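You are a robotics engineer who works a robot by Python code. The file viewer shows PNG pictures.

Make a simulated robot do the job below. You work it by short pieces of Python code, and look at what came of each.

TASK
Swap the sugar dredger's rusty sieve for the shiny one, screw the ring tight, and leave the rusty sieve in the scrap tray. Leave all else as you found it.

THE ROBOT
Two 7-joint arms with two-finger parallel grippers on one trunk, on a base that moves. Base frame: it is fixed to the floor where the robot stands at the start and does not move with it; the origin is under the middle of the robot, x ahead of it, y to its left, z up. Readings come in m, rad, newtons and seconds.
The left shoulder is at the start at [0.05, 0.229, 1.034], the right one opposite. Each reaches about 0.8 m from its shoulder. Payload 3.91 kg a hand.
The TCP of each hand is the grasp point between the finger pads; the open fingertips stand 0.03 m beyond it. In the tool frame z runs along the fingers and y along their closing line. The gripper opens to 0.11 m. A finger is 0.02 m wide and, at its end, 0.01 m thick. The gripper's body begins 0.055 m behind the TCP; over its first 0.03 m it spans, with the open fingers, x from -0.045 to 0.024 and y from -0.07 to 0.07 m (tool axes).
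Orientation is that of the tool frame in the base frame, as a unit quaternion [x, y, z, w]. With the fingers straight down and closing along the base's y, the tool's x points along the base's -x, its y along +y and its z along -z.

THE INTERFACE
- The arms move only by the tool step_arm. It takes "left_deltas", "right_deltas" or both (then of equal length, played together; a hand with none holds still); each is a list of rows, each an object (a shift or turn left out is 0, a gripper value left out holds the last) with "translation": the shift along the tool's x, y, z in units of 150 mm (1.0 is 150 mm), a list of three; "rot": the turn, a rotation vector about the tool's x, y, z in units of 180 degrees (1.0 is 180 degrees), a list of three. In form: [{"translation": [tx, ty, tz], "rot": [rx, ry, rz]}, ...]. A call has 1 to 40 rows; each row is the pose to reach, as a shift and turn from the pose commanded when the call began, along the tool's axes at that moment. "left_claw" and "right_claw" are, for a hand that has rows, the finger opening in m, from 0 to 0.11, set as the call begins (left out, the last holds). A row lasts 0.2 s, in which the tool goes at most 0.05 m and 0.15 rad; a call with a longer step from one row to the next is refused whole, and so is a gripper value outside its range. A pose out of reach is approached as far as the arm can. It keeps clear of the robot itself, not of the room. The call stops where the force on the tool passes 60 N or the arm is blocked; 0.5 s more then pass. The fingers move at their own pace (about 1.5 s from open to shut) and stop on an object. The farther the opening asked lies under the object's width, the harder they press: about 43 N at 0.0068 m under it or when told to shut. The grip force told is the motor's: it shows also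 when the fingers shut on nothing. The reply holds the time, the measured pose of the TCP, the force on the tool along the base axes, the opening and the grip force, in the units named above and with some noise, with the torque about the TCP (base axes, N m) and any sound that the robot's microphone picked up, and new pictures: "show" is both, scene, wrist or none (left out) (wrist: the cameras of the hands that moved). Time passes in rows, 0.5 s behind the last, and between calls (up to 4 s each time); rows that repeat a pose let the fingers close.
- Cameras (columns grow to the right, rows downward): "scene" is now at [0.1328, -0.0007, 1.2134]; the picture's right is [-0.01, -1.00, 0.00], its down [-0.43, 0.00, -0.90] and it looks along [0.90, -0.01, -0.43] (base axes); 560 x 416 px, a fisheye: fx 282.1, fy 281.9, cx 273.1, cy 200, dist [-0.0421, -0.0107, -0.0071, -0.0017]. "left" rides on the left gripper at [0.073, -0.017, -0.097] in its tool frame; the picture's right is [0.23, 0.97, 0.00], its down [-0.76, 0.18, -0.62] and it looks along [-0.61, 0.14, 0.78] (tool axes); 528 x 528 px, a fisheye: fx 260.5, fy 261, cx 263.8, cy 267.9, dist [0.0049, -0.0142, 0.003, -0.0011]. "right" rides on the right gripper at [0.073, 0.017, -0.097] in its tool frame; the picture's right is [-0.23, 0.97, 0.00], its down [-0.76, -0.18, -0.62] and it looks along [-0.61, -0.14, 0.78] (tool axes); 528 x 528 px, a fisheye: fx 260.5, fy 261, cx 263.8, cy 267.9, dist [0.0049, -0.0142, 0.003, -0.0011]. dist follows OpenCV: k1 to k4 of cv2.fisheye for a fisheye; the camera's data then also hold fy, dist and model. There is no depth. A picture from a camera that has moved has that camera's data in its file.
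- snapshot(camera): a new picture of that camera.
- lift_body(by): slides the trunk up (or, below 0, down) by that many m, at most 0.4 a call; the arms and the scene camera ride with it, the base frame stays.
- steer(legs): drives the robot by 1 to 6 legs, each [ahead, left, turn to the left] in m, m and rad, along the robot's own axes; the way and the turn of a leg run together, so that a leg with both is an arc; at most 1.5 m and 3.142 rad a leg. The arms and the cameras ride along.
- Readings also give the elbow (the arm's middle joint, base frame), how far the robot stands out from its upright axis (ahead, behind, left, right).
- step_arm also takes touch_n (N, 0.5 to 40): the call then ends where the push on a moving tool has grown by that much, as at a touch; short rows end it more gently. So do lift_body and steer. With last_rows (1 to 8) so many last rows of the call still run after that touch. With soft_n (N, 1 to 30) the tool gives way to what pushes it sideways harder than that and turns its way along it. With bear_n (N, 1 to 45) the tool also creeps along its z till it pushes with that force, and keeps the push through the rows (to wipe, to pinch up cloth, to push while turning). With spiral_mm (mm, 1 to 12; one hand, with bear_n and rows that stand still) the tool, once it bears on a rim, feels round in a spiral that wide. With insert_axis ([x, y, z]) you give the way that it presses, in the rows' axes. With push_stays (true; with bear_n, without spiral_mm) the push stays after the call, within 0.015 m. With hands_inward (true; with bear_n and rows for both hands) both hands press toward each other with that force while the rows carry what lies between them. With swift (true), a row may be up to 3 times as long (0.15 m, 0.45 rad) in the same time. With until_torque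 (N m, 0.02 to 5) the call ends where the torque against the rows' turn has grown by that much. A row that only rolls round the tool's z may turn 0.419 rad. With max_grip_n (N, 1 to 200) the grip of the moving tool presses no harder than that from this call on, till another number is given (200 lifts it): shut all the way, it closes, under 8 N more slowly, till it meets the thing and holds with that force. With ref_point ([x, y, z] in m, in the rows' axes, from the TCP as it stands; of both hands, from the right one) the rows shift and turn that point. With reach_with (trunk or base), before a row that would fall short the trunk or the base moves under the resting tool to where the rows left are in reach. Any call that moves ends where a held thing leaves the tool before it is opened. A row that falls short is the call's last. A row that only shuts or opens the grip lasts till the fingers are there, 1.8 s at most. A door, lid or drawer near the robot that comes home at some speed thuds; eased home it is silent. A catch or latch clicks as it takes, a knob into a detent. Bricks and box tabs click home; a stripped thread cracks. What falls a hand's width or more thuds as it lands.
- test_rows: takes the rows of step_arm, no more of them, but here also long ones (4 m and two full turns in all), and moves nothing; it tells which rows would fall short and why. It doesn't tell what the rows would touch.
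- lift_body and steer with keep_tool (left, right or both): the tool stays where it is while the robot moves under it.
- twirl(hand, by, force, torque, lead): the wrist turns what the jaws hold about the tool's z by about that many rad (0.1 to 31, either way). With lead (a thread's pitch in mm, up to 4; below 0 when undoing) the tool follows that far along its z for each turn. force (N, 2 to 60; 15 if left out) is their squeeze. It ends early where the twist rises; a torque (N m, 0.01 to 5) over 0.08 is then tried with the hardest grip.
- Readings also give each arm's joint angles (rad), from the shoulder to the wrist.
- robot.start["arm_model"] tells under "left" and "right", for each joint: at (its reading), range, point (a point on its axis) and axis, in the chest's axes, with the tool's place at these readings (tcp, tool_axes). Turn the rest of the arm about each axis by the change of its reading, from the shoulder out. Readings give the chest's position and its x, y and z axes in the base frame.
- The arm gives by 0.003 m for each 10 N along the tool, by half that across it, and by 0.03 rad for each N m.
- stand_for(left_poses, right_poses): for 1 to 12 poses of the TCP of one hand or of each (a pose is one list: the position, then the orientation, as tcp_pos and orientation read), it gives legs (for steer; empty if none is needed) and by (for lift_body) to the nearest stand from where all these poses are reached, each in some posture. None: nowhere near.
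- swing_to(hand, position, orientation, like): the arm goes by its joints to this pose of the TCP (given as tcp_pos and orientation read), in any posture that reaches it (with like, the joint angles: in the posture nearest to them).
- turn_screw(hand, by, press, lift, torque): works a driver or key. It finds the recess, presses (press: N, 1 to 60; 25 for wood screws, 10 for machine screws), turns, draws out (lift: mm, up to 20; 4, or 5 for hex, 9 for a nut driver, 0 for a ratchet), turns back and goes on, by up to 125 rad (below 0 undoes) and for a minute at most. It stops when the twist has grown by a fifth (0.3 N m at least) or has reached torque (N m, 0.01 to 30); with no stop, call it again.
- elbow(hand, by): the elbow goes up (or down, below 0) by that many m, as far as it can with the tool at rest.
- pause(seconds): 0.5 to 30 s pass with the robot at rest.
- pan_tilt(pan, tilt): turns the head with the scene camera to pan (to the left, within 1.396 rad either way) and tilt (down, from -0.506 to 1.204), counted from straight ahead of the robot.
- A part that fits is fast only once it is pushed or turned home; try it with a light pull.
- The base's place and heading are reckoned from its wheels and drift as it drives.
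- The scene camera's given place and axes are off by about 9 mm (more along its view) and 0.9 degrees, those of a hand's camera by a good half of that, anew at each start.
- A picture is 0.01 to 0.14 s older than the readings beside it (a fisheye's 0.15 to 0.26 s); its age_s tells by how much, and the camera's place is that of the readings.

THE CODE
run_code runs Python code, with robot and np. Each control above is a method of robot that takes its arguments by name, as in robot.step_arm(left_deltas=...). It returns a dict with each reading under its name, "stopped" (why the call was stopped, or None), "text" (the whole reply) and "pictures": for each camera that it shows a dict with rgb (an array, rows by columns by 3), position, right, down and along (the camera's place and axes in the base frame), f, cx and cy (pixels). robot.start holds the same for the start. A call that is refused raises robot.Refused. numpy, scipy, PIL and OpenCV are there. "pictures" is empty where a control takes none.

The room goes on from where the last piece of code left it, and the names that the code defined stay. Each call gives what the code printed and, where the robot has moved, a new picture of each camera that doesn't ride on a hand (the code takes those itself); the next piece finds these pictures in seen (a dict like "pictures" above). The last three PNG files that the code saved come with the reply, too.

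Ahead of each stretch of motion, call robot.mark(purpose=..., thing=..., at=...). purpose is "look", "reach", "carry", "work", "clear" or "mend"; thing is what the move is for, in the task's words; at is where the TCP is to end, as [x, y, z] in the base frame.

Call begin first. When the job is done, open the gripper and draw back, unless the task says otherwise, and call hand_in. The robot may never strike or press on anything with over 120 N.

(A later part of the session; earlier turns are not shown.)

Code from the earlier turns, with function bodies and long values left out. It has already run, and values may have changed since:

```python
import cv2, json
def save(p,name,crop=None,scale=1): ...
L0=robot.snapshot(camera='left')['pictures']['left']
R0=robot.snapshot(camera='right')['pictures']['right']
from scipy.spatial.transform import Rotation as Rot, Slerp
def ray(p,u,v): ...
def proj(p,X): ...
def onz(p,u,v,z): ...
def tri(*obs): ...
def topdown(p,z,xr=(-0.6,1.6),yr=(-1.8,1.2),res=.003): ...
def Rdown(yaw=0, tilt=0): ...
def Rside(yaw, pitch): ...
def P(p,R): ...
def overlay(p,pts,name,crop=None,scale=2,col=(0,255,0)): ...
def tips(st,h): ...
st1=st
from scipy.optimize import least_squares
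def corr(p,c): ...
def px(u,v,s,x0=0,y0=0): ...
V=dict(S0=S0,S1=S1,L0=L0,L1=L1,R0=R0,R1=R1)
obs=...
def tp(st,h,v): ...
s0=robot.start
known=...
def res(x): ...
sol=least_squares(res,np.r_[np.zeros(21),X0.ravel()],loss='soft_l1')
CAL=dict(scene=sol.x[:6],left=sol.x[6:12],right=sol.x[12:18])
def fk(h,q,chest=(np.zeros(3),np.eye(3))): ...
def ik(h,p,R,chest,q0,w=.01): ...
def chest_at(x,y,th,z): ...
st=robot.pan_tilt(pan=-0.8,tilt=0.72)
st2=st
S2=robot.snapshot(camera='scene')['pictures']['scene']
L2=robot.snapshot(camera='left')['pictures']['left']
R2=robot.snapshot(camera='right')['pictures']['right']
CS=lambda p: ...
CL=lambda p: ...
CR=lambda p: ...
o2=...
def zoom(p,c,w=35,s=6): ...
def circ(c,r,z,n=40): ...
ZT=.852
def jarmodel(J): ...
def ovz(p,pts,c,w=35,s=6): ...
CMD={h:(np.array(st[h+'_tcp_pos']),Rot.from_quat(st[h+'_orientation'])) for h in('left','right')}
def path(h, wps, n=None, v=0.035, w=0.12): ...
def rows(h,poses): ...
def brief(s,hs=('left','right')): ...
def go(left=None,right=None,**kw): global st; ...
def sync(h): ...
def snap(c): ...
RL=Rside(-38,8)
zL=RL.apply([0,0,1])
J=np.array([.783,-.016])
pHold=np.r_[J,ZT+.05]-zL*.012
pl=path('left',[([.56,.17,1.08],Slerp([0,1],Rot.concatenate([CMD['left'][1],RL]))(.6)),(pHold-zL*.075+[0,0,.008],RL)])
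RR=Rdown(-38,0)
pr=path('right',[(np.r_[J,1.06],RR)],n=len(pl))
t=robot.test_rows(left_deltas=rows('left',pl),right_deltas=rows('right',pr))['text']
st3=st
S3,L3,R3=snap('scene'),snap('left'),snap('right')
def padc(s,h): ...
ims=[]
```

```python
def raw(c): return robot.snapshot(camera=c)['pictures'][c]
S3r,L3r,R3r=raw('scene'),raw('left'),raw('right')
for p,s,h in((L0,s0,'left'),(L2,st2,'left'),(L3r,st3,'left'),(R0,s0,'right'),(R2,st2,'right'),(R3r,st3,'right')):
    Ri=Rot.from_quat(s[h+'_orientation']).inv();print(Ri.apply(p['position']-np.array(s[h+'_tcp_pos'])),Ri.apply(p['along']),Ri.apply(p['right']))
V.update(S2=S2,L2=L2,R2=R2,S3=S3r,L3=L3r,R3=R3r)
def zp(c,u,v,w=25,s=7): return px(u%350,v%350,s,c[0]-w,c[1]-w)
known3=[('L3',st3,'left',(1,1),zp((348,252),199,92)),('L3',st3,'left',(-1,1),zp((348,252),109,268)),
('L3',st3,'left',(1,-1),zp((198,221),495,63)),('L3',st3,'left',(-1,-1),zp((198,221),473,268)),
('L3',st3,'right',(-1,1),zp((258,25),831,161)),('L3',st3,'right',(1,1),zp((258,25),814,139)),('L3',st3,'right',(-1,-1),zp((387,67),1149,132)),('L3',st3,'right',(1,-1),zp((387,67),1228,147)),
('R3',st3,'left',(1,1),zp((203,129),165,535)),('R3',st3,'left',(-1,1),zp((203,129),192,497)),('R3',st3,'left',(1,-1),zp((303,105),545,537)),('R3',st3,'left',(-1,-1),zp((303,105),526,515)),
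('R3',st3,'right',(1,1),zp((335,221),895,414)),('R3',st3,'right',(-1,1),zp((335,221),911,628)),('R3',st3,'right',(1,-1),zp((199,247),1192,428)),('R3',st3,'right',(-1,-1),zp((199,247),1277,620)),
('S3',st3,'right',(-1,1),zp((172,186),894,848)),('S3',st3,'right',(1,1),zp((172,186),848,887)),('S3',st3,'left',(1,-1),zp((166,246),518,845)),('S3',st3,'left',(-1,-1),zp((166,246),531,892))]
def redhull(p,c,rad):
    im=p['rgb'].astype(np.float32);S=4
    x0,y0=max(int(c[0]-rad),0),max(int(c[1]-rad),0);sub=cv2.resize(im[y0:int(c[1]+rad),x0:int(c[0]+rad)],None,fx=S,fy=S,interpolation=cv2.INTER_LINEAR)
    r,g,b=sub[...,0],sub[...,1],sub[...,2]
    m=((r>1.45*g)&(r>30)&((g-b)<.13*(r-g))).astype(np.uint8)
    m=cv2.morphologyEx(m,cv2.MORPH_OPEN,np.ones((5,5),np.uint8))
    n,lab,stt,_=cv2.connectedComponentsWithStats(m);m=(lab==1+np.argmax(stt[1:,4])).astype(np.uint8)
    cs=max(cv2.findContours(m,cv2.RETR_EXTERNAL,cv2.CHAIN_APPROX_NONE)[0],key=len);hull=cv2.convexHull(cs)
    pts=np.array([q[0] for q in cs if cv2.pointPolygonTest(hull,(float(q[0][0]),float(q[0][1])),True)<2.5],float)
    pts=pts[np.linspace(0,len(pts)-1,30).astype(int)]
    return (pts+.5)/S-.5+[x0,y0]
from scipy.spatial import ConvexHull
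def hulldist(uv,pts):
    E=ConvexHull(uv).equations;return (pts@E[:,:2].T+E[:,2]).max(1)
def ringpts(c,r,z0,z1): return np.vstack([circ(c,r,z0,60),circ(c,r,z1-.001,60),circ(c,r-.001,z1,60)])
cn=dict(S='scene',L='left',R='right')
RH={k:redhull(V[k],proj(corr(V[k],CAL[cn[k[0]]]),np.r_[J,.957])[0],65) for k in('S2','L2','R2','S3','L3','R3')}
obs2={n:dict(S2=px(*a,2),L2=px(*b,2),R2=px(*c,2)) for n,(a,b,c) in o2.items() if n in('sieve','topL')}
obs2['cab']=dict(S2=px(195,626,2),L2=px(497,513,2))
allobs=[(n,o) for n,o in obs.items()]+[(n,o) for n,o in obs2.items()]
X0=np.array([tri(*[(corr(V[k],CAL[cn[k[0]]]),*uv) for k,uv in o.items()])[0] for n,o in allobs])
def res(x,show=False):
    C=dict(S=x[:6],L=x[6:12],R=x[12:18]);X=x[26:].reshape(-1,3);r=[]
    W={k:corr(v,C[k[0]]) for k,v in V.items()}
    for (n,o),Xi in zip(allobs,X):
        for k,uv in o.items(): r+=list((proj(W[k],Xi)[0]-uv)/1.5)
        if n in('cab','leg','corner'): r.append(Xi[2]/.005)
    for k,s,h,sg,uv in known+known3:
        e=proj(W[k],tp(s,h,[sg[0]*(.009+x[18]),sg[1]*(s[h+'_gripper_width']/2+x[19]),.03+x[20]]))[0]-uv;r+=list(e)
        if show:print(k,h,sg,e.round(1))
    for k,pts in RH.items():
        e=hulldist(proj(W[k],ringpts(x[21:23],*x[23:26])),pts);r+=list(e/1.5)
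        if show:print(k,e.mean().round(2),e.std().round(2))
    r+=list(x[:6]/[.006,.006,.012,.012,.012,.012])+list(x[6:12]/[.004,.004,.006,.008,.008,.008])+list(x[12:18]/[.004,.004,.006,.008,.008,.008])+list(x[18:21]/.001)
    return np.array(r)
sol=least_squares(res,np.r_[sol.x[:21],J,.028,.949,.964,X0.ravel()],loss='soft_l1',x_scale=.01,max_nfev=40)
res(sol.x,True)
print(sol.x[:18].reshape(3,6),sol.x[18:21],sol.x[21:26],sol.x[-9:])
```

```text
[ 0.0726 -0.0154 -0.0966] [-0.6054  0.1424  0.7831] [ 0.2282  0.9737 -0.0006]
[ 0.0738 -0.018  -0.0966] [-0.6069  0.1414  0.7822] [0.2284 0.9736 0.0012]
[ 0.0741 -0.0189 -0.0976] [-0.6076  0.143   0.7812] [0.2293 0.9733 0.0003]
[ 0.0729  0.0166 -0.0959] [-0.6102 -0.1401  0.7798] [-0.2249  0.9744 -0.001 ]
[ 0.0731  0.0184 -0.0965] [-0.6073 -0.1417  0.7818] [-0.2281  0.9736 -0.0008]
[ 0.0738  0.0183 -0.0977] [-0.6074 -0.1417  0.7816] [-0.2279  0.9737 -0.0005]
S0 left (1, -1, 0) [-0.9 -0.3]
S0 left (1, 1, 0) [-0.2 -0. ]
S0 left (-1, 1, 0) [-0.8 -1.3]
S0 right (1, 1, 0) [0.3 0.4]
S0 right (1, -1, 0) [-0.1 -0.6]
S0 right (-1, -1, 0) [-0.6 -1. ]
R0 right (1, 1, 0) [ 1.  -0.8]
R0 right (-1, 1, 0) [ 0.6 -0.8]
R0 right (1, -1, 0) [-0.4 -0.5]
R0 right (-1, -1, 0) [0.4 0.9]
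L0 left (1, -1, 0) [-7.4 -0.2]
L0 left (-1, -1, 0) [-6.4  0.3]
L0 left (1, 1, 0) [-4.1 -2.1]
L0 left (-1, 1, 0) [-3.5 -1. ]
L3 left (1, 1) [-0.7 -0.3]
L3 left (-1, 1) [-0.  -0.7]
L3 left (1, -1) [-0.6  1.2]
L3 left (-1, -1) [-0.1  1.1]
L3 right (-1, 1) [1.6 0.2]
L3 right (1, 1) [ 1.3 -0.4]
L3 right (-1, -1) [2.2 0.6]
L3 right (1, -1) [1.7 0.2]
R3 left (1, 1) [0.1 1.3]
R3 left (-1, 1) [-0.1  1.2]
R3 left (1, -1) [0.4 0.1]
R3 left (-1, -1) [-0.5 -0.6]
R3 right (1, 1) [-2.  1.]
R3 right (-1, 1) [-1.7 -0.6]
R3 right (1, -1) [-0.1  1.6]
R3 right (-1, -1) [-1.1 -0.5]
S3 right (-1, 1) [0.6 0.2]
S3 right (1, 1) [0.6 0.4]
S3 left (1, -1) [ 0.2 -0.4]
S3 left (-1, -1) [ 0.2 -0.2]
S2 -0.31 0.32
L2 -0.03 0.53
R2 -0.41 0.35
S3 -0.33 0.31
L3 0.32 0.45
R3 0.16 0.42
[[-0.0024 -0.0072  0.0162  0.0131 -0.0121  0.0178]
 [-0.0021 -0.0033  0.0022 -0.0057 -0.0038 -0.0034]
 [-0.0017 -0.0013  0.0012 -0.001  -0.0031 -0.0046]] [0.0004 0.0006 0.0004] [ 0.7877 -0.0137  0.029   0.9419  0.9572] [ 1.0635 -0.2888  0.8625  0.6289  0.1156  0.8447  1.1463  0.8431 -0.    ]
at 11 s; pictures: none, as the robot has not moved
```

```python
print(np.array([raw('left')['position'] for i in range(3)]))
def tied(p,s,h):
    sg=1 if h=='left' else -1;q=dict(p);R=Rot.from_quat(s[h+'_orientation'])
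    q['position']=tp(s,h,[.0733,-.017*sg,-.097]);al=np.array([-.607,.142*sg,.782]);ri=np.array([.228*sg,.9736,0]);al/=np.linalg.norm(al);ri-=al*(ri@al);ri/=np.linalg.norm(ri)
    q['along']=R.apply(al);q['right']=R.apply(ri);q['down']=R.apply(np.cross(al,ri));return q
for i,s in enumerate((s0,st1,st2,st3)):
    for k,h in(('L','left'),('R','right')):
        o=V[k+str(i)];V[k+str(i)]=tied(o,s,h);print(k,i,o['position']-V[k+str(i)]['position'])
sol=least_squares(res,sol.x,loss='soft_l1',x_scale=.01,max_nfev=40)
res(sol.x,True)
print(sol.x[:18].reshape(3,6),sol.x[18:21],sol.x[21:26],sol.x[-9:])
CAL=dict(scene=sol.x[:6],left=sol.x[6:12],right=sol.x[12:18])
def snap(c):
    p=raw(c)
    if c!='scene':p=tied(p,st,c)
    q=corr(p,CAL[c]);q['raw']=p;return q
J=sol.x[21:23].copy()
m=np.vstack([ringpts(J,*sol.x[23:26]),circ(J,.028,.846)])
save(np.hstack([ovz(CL(V['L3']),m,(270,190),100,4),ovz(CR(V['R3']),m,(272,180),50,8)]),'a.png')
```

```text
[[0.6573 0.1056 1.0083]
 [0.6573 0.1056 1.0083]
 [0.6573 0.1056 1.0083]]
L 0 [ 0.0007  0.0016 -0.0004]
R 0 [ 0.0004 -0.0004 -0.0011]
L 1 [-0.0004  0.0006  0.0013]
R 1 [-0.0001 -0.0012 -0.0008]
L 2 [ 0.0002 -0.0011 -0.0004]
R 2 [-0.0006  0.0013 -0.0005]
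L 3 [0.0007 0.0018 0.0009]
R 3 [0.0004 0.0013 0.0007]
S0 left (1, -1, 0) [-1.1 -0.2]
S0 left (1, 1, 0) [-0.4  0.1]
S0 left (-1, 1, 0) [-1.  -1.1]
S0 right (1, 1, 0) [0.3 0.3]
S0 right (1, -1, 0) [-0.2 -0.7]
S0 right (-1, -1, 0) [-0.8 -1.1]
R0 right (1, 1, 0) [-0.8 -0.3]
R0 right (-1, 1, 0) [-1.  -0.3]
R0 right (1, -1, 0) [-0.9  0.2]
R0 right (-1, -1, 0) [-0.1  1.6]
L0 left (1, -1, 0) [-1.4  0.5]
L0 left (-1, -1, 0) [-0.9  0.9]
L0 left (1, 1, 0) [-1.  -1.3]
L0 left (-1, 1, 0) [-0.4 -0.4]
L3 left (1, 1) [-1.  -1.1]
L3 left (-1, 1) [-0.3 -1.3]
L3 left (1, -1) [-1.1  0.3]
L3 left (-1, -1) [-0.7  0.4]
L3 right (-1, 1) [1.1 0.4]
L3 right (1, 1) [ 0.7 -0.4]
L3 right (-1, -1) [1.5 0.5]
L3 right (1, -1) [ 1. -0.]
R3 left (1, 1) [0.4 0.9]
R3 left (-1, 1) [0.2 0.7]
R3 left (1, -1) [ 1.3 -0.3]
R3 left (-1, -1) [ 0.4 -1. ]
R3 right (1, 1) [-0.5  0.4]
R3 right (-1, 1) [-0.3 -0.8]
R3 right (1, -1) [0.1 1.1]
R3 right (-1, -1) [-0.8 -0.5]
S3 right (-1, 1) [0.5 0.2]
S3 right (1, 1) [0.4 0.5]
S3 left (1, -1) [ 0.2 -0.6]
S3 left (-1, -1) [ 0.2 -0.3]
S2 -0.29 0.33
L2 0.06 0.54
R2 -0.41 0.32
S3 -0.3 0.36
L3 0.39 0.53
R3 0.06 0.51
[[-0.0026 -0.0069  0.0165  0.013  -0.011   0.0184]
 [-0.0035 -0.003   0.0017 -0.002  -0.0024 -0.0042]
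 [-0.0013 -0.0016  0.002  -0.0007 -0.0016 -0.0049]] [0.0005 0.0006 0.0008] [ 0.7876 -0.0142  0.0288  0.9415  0.9571] [ 1.0655 -0.29    0.8602  0.6288  0.1152  0.8442  1.1424  0.841  -0.    ]
at 11 s; pictures: a.png
```

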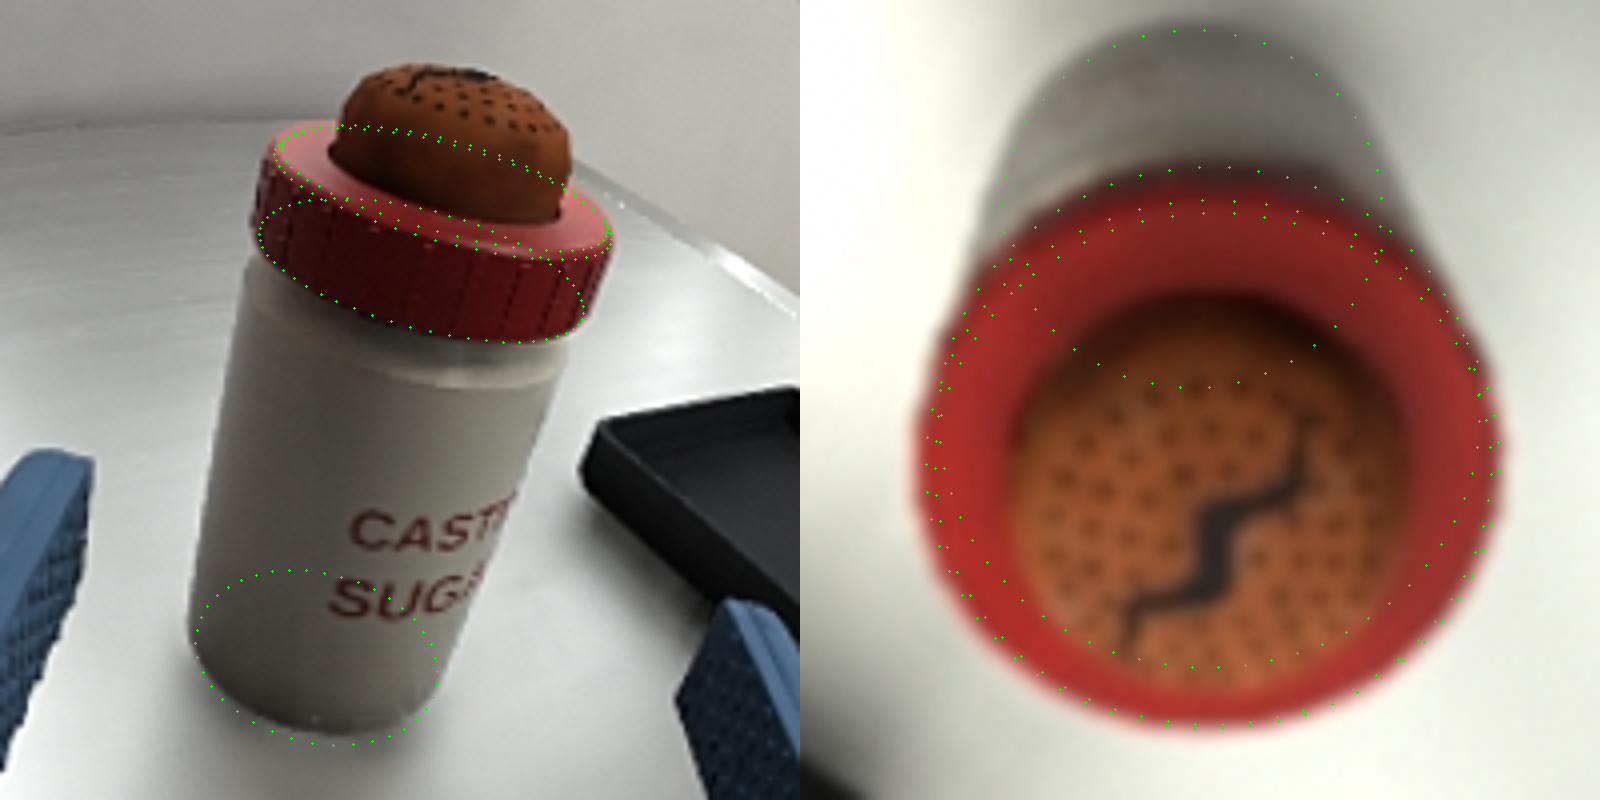

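```python
ZT=.848;J=np.array([.7872,-.0140])
pHold=np.r_[J,.897]-zL*.012
pl=path('left',[(pHold,RL)],n=6);pr=path('right',[(np.r_[J,1.0],RR),(np.r_[J,.974],RR)],n=6)
robot.mark(purpose='reach',thing='sugar dredger and its ring',at=[float(a) for a in pHold])
go(pl,pr)
assert not st['stopped']
go([CMD['left']],left_claw=0)
L4,R4=snap('left'),snap('right');st4=st
m=ringpts(J,.029,.9415,.957)
overlay(L4,m,'a.png');overlay(R4,m,'b.png');
```

```text
t 12.3 stopped None
left [ 0.7767 -0.0084  0.8976] [ 0.714 -0.245  0.621  0.211] [ 0.9  0.7 -0.3] [-0.02  0.01 -0.01] 0.0898 0.1 [ 0.862  0.03  -1.396  1.203 -0.812  0.103 -1.487]
right [ 0.787  -0.0141  0.9743] [0.325 0.946 0.    0.   ] [-0.1  0.1 -0.3] [-0.03  0.02 -0.02] 0.0802 0.0 [ 1.778  0.824 -1.885  1.7   -1.45   1.395 -1.035]
  | left joints allow a turn about the tool's z of: [1.92, -6.283]
  | right joints allow a turn about the tool's z of: [4.014, -1.92]
  | chest position: [0.2539, -0.0921, 1.1748]
t 13.8 stopped None
left [ 0.7766 -0.0084  0.8976] [ 0.713 -0.246  0.621  0.212] [0.  0.1 0. ] [-0.03  0.    0.02] 0.0588 42.8 [ 0.862  0.03  -1.396  1.204 -0.812  0.103 -1.487]
right [ 0.787  -0.014   0.9747] [0.325 0.946 0.001 0.   ] [0.1 0.  0. ] [-0.03  0.    0.  ] 0.0802 0.1 [ 1.778  0.824 -1.885  1.7   -1.45   1.395 -1.035]
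  | left joints allow a turn about the tool's z of: [1.92, -6.283]
  | chest position: [0.2539, -0.0921, 1.1748]
at 14 s; pictures: scene, a.png, b.png
```

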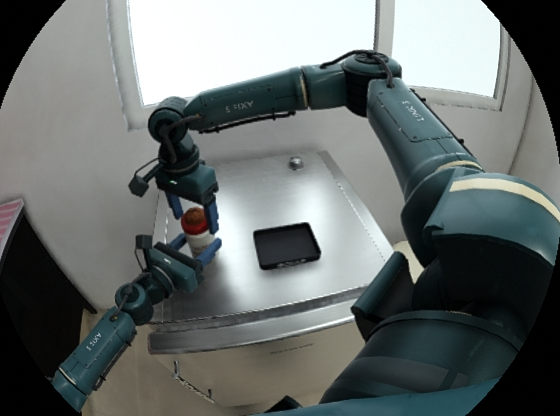

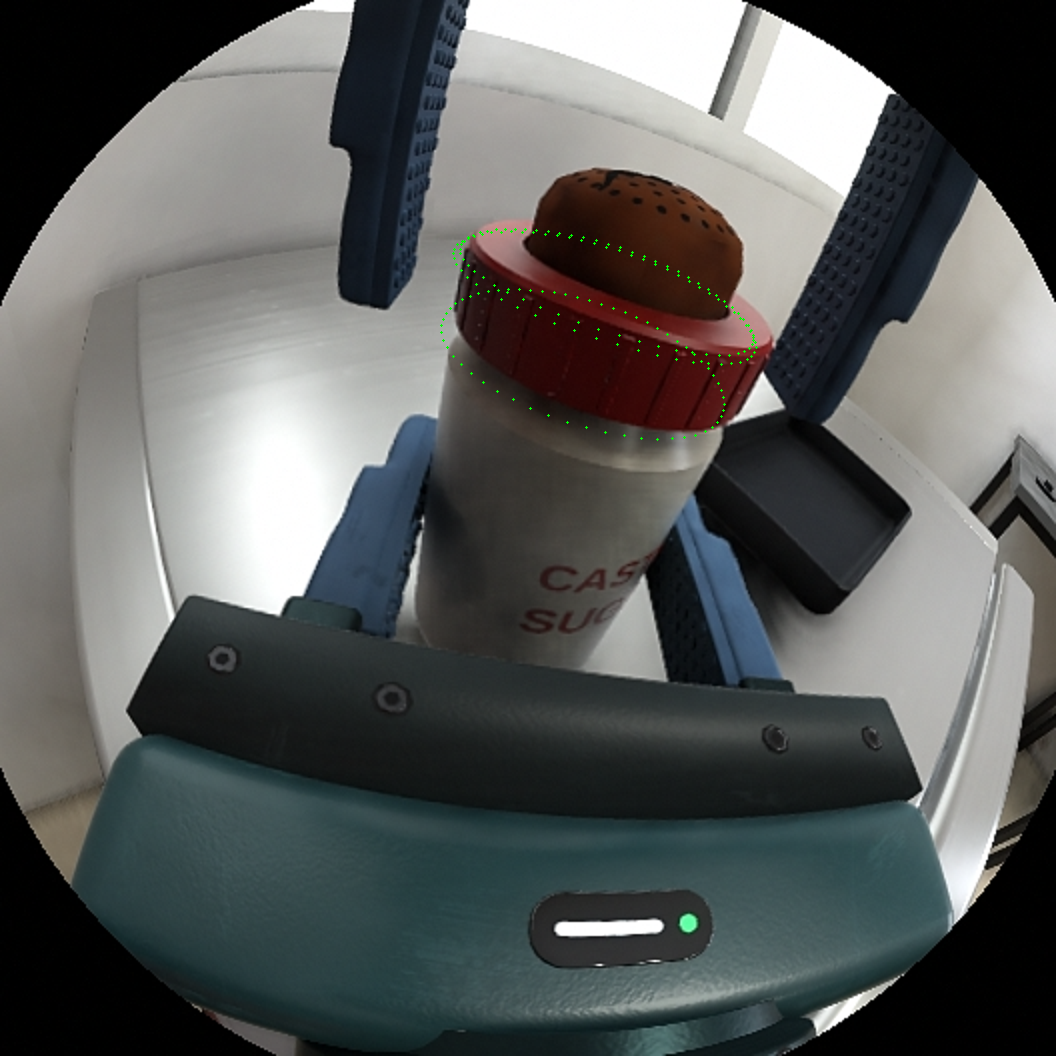

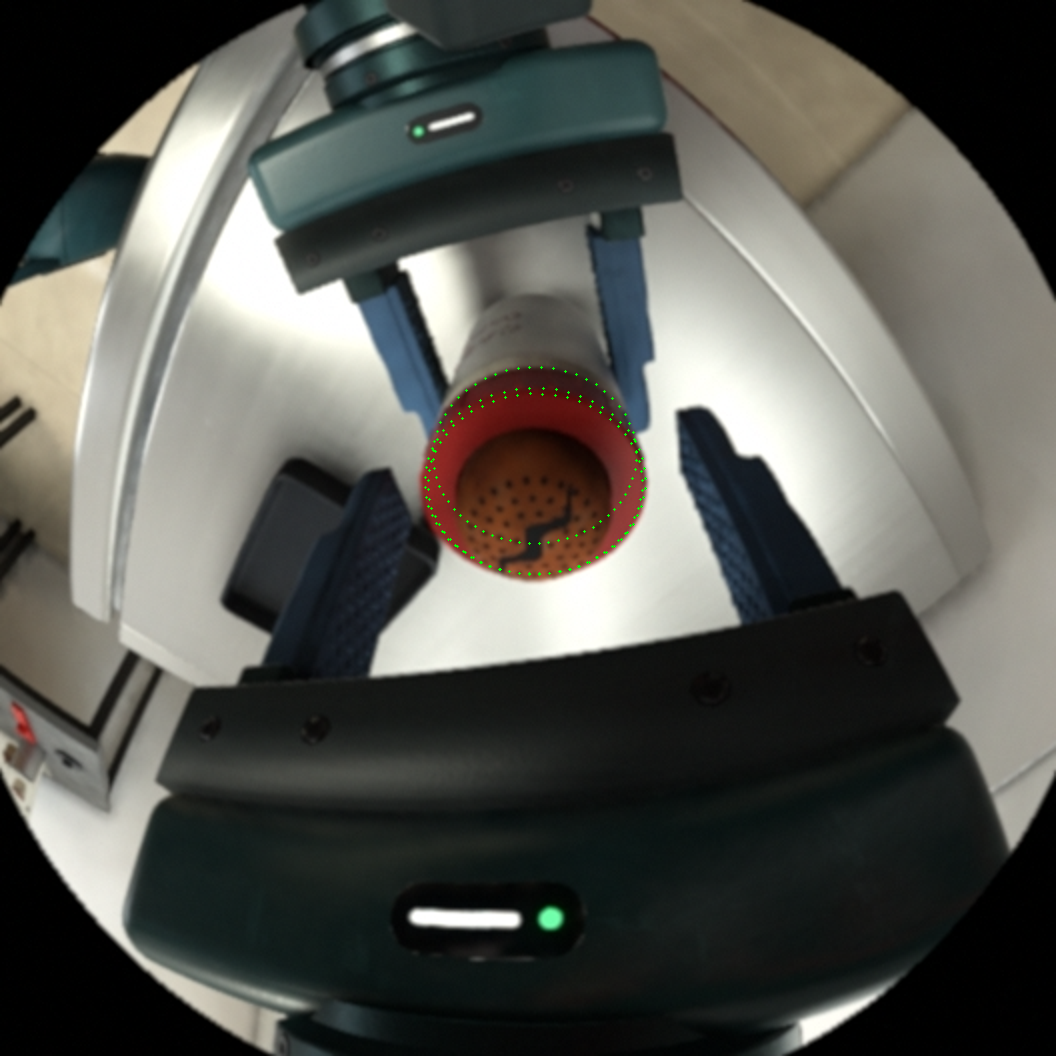

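```python
S4=snap('scene')
def fitring(views,x0,rad=100):
    H=[redhull(p,proj(p,np.r_[x0[:2],(x0[3]+x0[4])/2])[0],rad) for p in views]
    f=lambda x:np.concatenate([hulldist(proj(p,ringpts(x[:2],*x[2:5])),h) for p,h in zip(views,H)])
    s=least_squares(f,x0,loss='soft_l1',x_scale=.001);print(s.x,s.fun.std());return s.x
x=fitring([L4,R4],np.r_[J,.029,.9415,.957])
x_=fitring([L4,R4,S4],np.r_[J,.029,.9415,.957])
m=np.vstack([ringpts(x[:2],*x[2:]),padc(st,'right'),padc(st,'left')])
overlay(L4,m,'a.png',(150,50,450,280),4);overlay(R4,m,'b.png',(170,160,370,310),6);
```

```text
[ 0.7868 -0.0157  0.0301  0.9442  0.9567] 1.4918392170453165
[ 0.7861 -0.0151  0.0294  0.9443  0.9583] 1.5003759142677648
at 14 s; pictures: a.png, b.png
```

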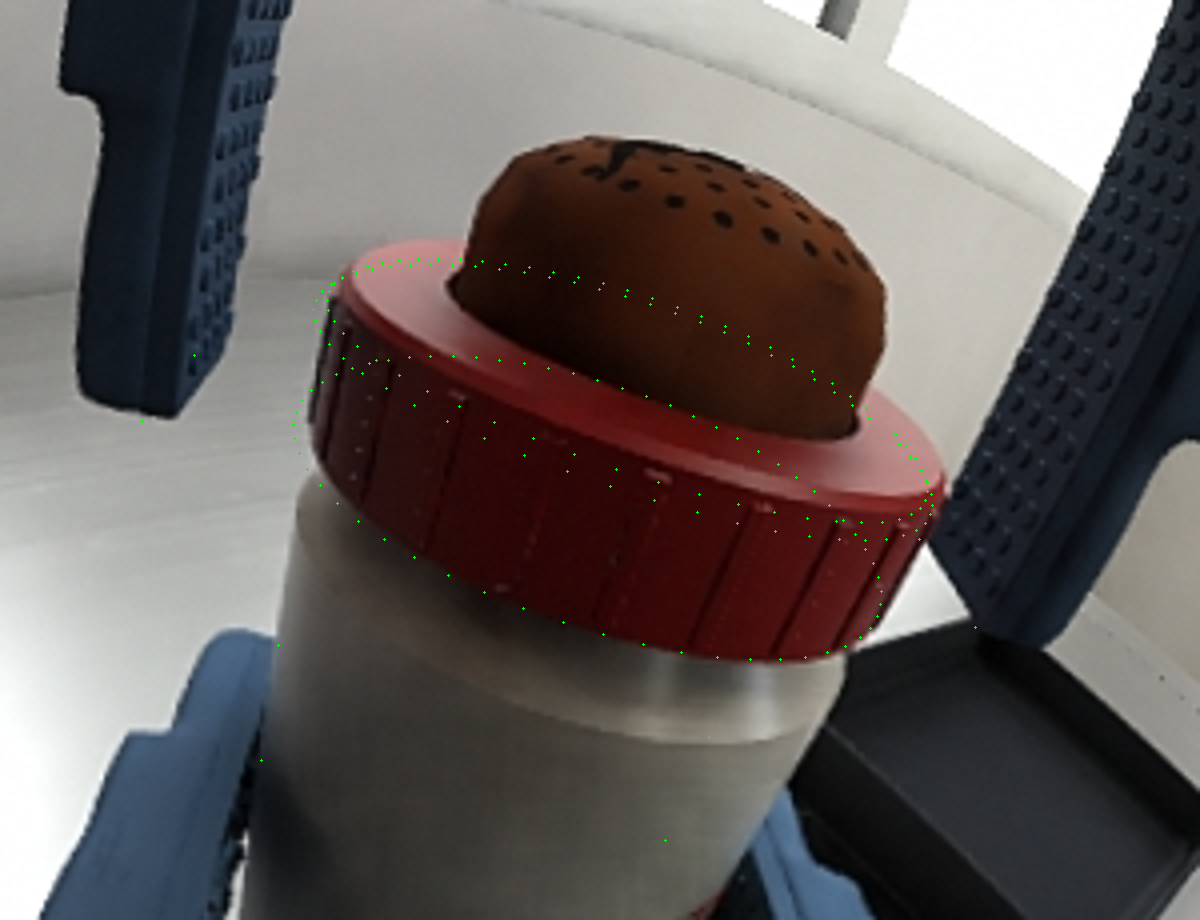

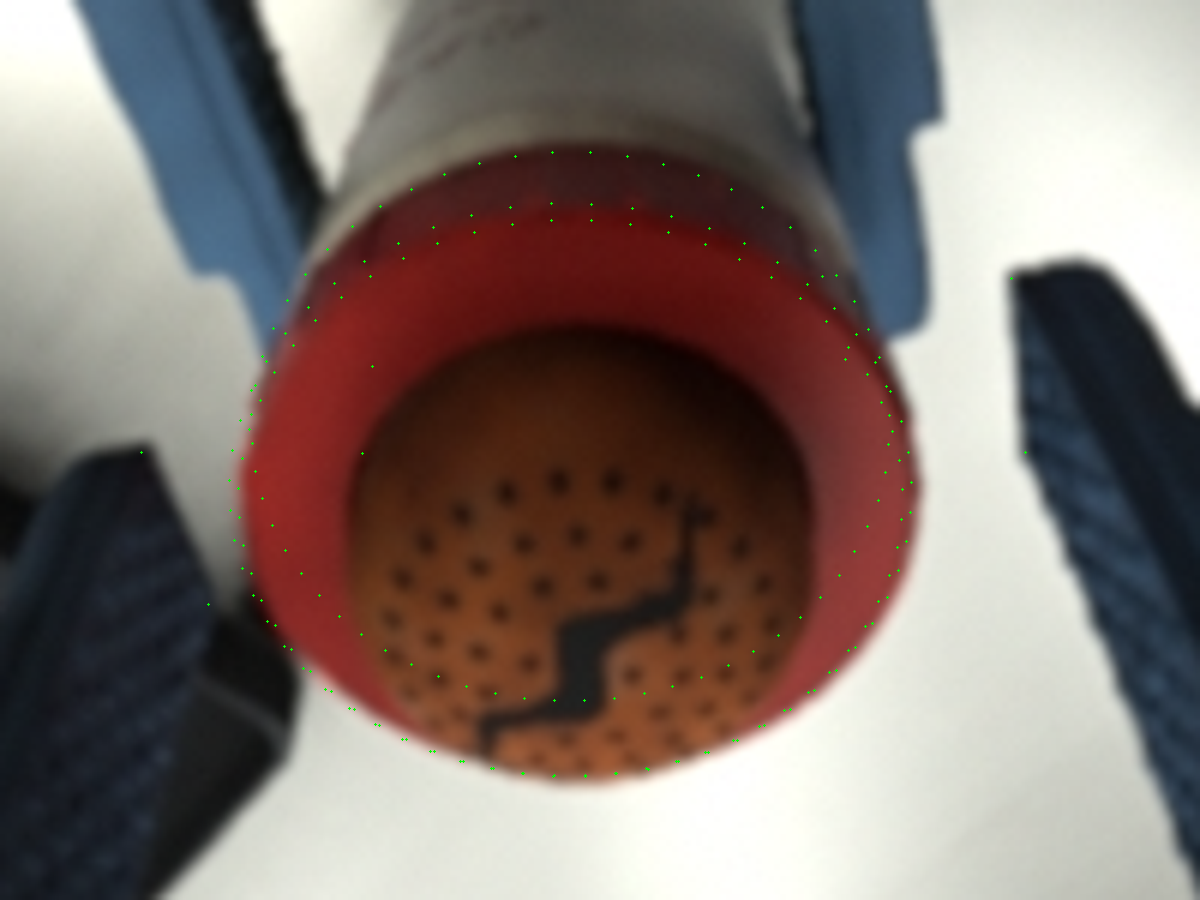

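```python
robot.mark(purpose='work',thing='ring',at=[0.787,-0.014,0.98])
st=robot.twirl(hand='right',by=-14,force=30,torque=2.0,lead=-3)
brief(st);sync('right')
L5,R5=snap('left'),snap('right');st5=st
save(L5,'a.png',scale=2);save(R5,'b.png',scale=2)
```

```text
t 45.2 stopped it has come off its thread and is still held
left [ 0.7765 -0.0084  0.8976] [ 0.713 -0.245  0.622  0.211] [0.1 0.1 0.3] [0.02 0.04 0.  ] 0.0588 43.0 [ 0.866  0.031 -1.4    1.204 -0.81   0.101 -1.485]
right [ 0.7875 -0.014   0.9869] [-0.376  0.926 -0.007  0.001] [ 0.3  0.6 -0.3] [0.03 0.05 0.01] 0.059 25.5 [ 1.412  0.833 -1.351  1.703 -1.674  1.696 -2.457]
  | chest position: [0.2538, -0.0921, 1.1748]
  | fingers rolled: -13.998
  | strokes: 6
  | stopped: it has come off its thread and is still held
at 45 s; pictures: scene, a.png, b.png
```

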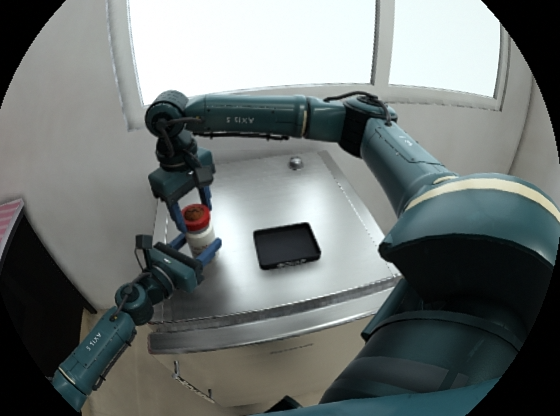

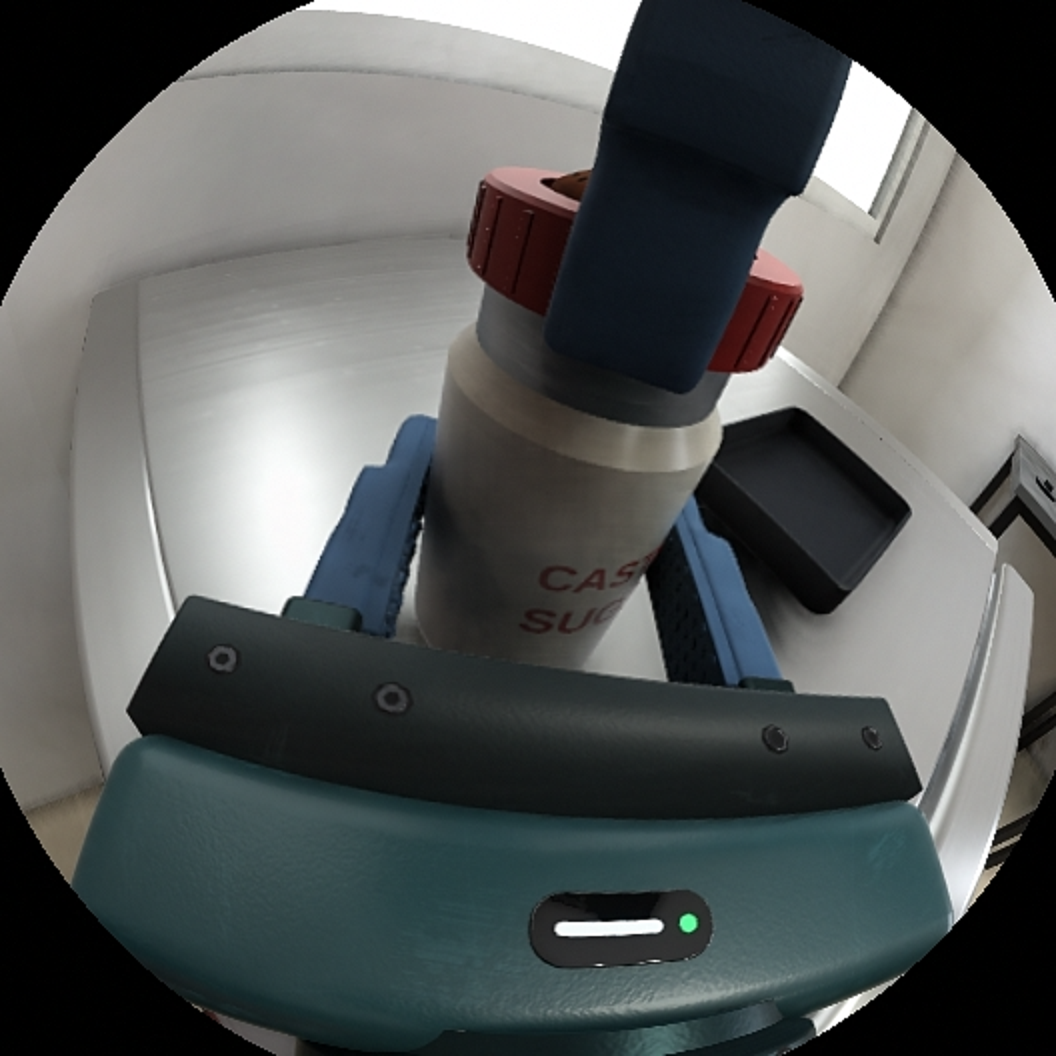

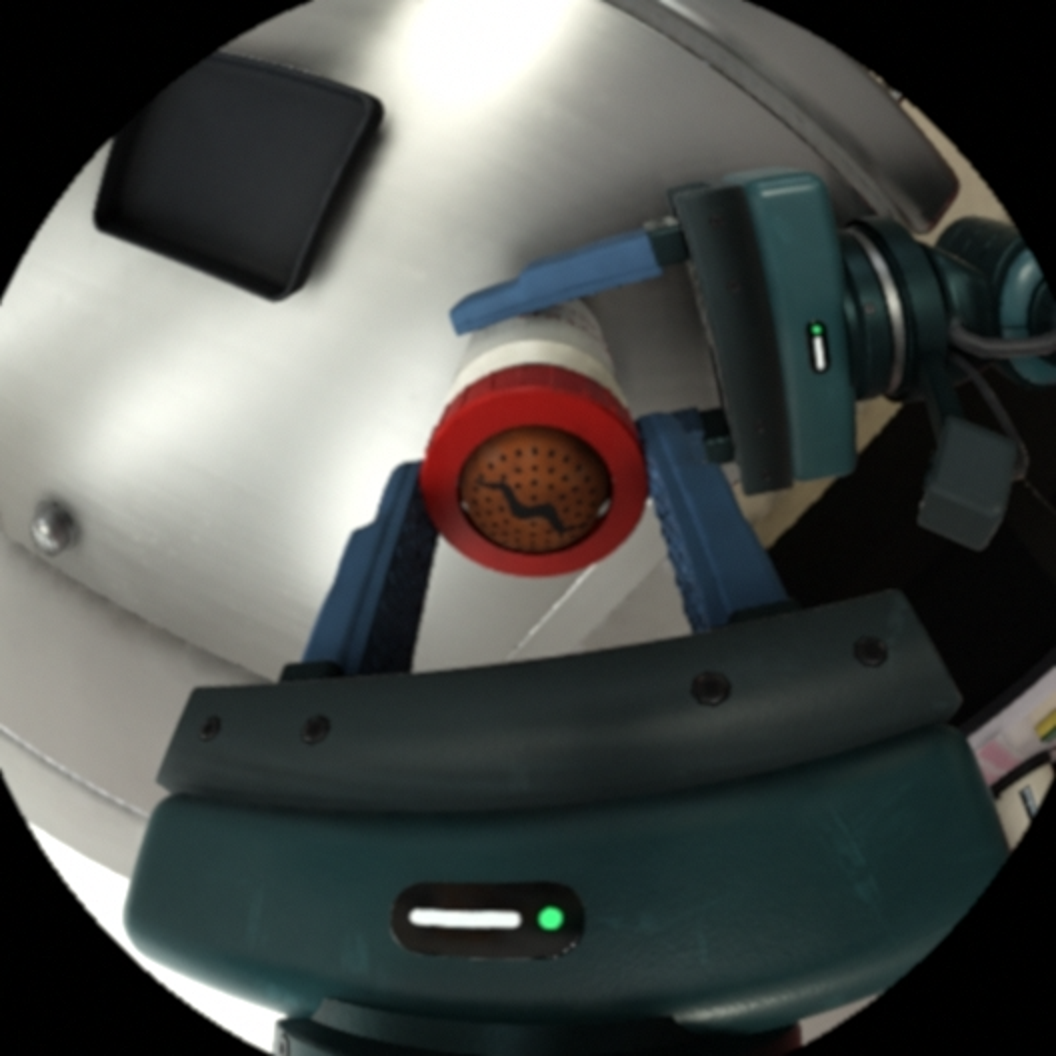

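```python
J=np.array([.7868,-.0147])
RW=Rdown(-10,0);Rnow=Rdown(44.2,0);SP=np.array([.895,-.135])
p0=CMD['right'][0]
pr=path('right',[(p0+[0,0,.015],Rnow),(p0+[0,0,.04],Rnow)],n=3)
keep=CMD['right'];CMD['right']=pr[-1]
pr+=path('right',[([.81,-.04,1.035],Rdown(32)),([.875,-.113,.99],Rdown(4)),(np.r_[SP,.93],RW),(np.r_[SP,.892],RW)])
CMD['right']=keep
t=robot.test_rows(right_deltas=rows('right',pr))['text'];print(t,len(pr));assert 'every row' in t
robot.mark(purpose='carry',thing='ring',at=[.895,-.135,.878])
go(right=pr)
assert not st['stopped']
go(right=path('right',[(np.r_[SP,.870],RW)],n=7),touch_n=3)
L6,R6=snap('left'),snap('right');st6=st
save(L6,'a.png',scale=2);save(R6,'b.png',scale=2)
```

```text
every row is in reach 13
t 48.3 stopped None
left [ 0.7765 -0.0083  0.8976] [ 0.713 -0.245  0.622  0.211] [-0.6  0.1  0.1] [ 0.01  0.05 -0.02] 0.0588 42.2 [ 0.866  0.031 -1.4    1.204 -0.81   0.101 -1.485]
right [ 0.8965 -0.1376  0.89  ] [0.086 0.996 0.    0.003] [-0.6  0.2 -1. ] [ 0.05  0.01 -0.01] 0.0583 41.7 [ 1.211  1.031 -1.342  1.405 -1.742  1.457 -2.004]
  | right joints allow a turn about the tool's z of: [5.061, -0.873]
  | chest position: [0.2538, -0.0921, 1.1748]
t 49.8 stopped stopped in row 5 (right hand): the force on the tool changed by as much as was asked; the commanded pose now lies on the row's line, as far along as the tool got
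left [ 0.7765 -0.0084  0.8976] [ 0.713 -0.245  0.622  0.211] [-1.2  0.8  0.5] [ 0.01  0.05 -0.02] 0.0588 42.6 [ 0.866  0.031 -1.4    1.204 -0.81   0.101 -1.485]
right [ 0.8939 -0.1345  0.8804] [0.086 0.996 0.001 0.003] [ 0.  -1.1 -0.8] [-0.03 -0.01  0.04] 0.0583 42.0 [ 1.196  1.023 -1.347  1.396 -1.749  1.436 -2.004]
  | right joints allow a turn about the tool's z of: [5.061, -0.873]
  | chest position: [0.2538, -0.0921, 1.1748]
  | stopped in row 5 (right hand): the force on the tool changed by as much as was asked; the commanded pose now lies on the row's line, as far along as the tool got
at 50 s; pictures: scene, a.png, b.png
```

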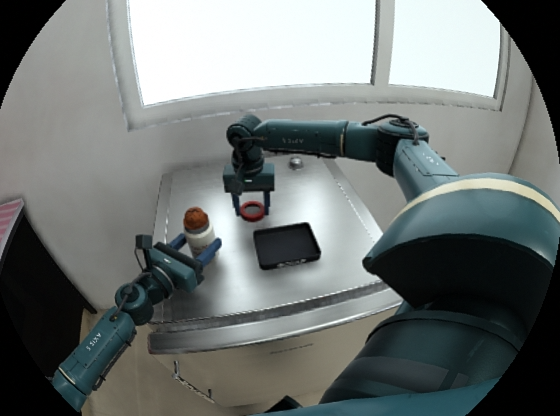

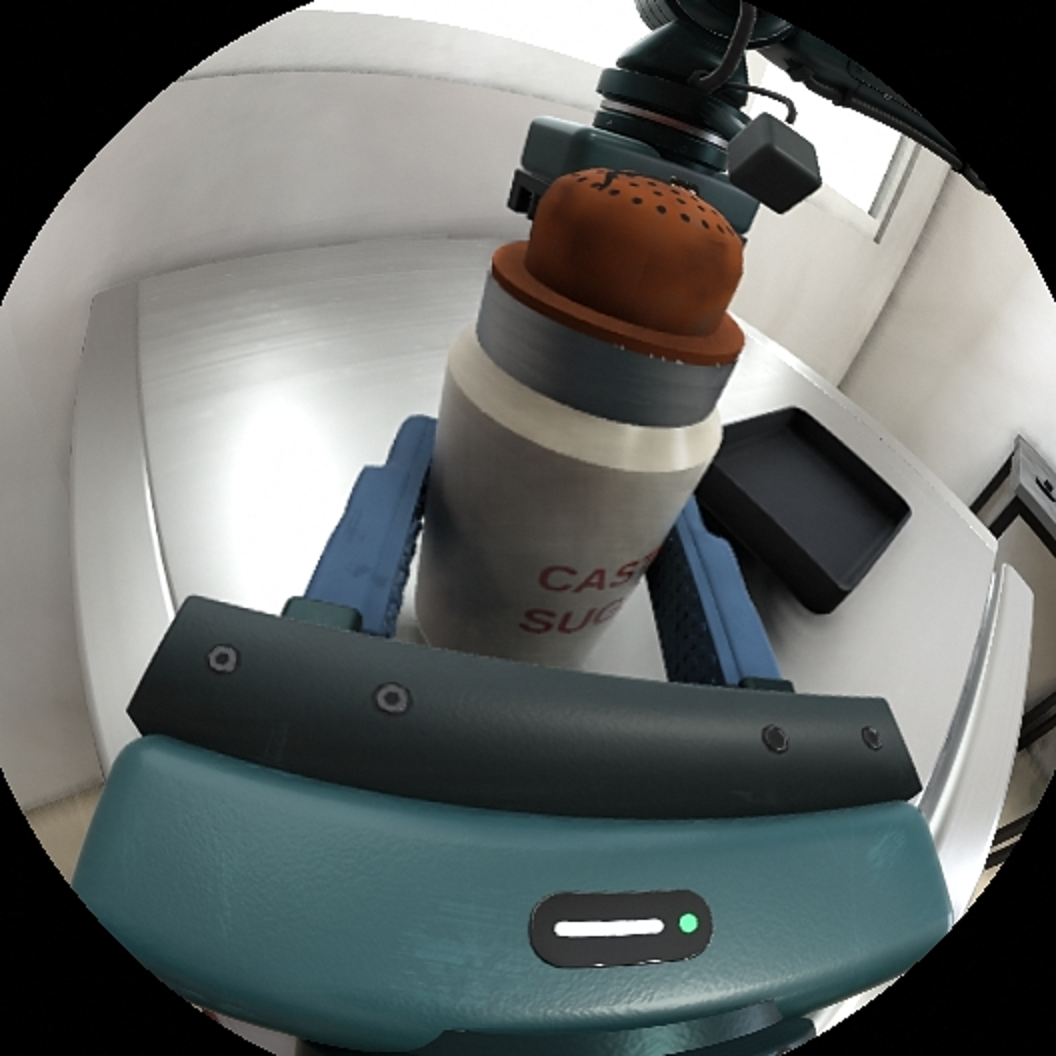

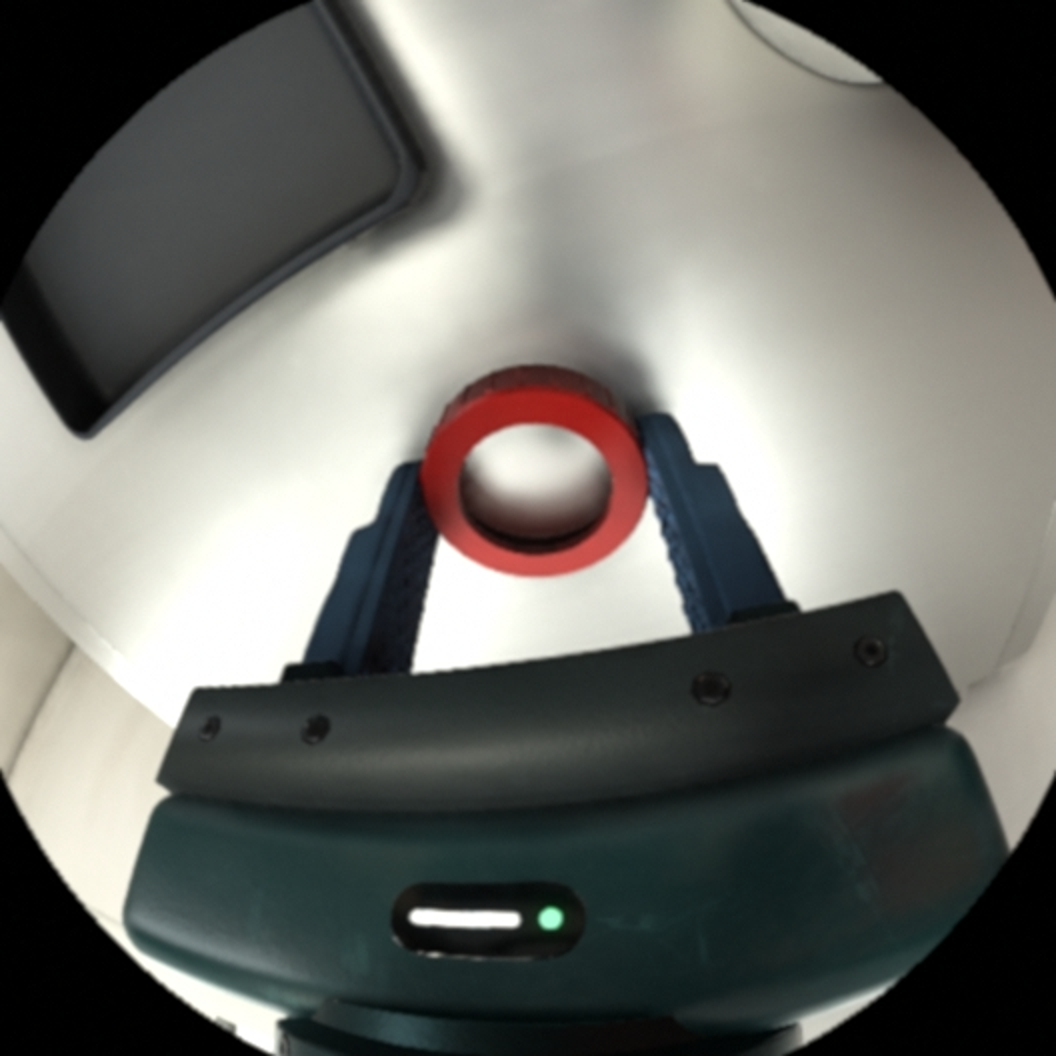

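```python
RINGP=np.array(st['right_tcp_pos'])
robot.mark(purpose='clear',thing='ring',at=[.894,-.1345,.92])
go(right=[CMD['right']],right_claw=.072)
pr=path('right',[(RINGP+[0,0,.04],RW),([.88,-.118,.99],RW),([.815,-.045,1.04],RW),(np.r_[J,1.025],RW),(np.r_[J,1.015],RW)])
robot.mark(purpose='reach',thing='rusty sieve',at=[.787,-.015,.989])
go(right=pr)
L7,R7=snap('left'),snap('right');st7=st
def sievepts(c,zf): return np.vstack([circ(c,.0245,zf,60),circ(c,.0245,zf-.002,60),circ(c,.0185,zf,40),circ(c,.0185,zf+.012,40),circ(c,0,zf+.021,1)])
m=np.vstack([sievepts(J,.956),padc(st,'right')])
overlay(L7,m,'a.png',(150,0,480,260),4);overlay(R7,m,'b.png',(170,130,370,290),6);
```

```text
t 50.3 stopped None
left [ 0.7765 -0.0084  0.8976] [ 0.713 -0.245  0.622  0.211] [ 0.2  0.  -0.4] [ 0.    0.06 -0.03] 0.0588 42.0 [ 0.866  0.031 -1.4    1.204 -0.81   0.101 -1.485]
right [ 0.8938 -0.1345  0.8804] [0.086 0.996 0.001 0.003] [0.3 0.2 0. ] [-0.01 -0.02  0.  ] 0.0724 0.1 [ 1.196  1.023 -1.347  1.396 -1.749  1.436 -2.004]
  | right joints allow a turn about the tool's z of: [5.061, -0.873]
  | chest position: [0.2538, -0.0921, 1.1748]
t 52.5 stopped None
left [ 0.7766 -0.0083  0.8976] [ 0.713 -0.245  0.622  0.211] [ 0.5 -1.3  0.4] [ 0.01  0.03 -0.01] 0.0588 42.7 [ 0.864  0.031 -1.398  1.204 -0.81   0.101 -1.485]
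right [ 0.7874 -0.015   1.0167] [ 0.086  0.996  0.    -0.002] [-0.4  0.5  0.4] [ 0.    0.   -0.02] 0.0724 0.1 [ 1.414  0.822 -1.255  1.689 -1.653  1.78  -1.525]
  | right joints allow a turn about the tool's z of: [4.538, -1.396]
  | chest position: [0.2539, -0.0921, 1.1748]
at 53 s; pictures: scene, a.png, b.png
```

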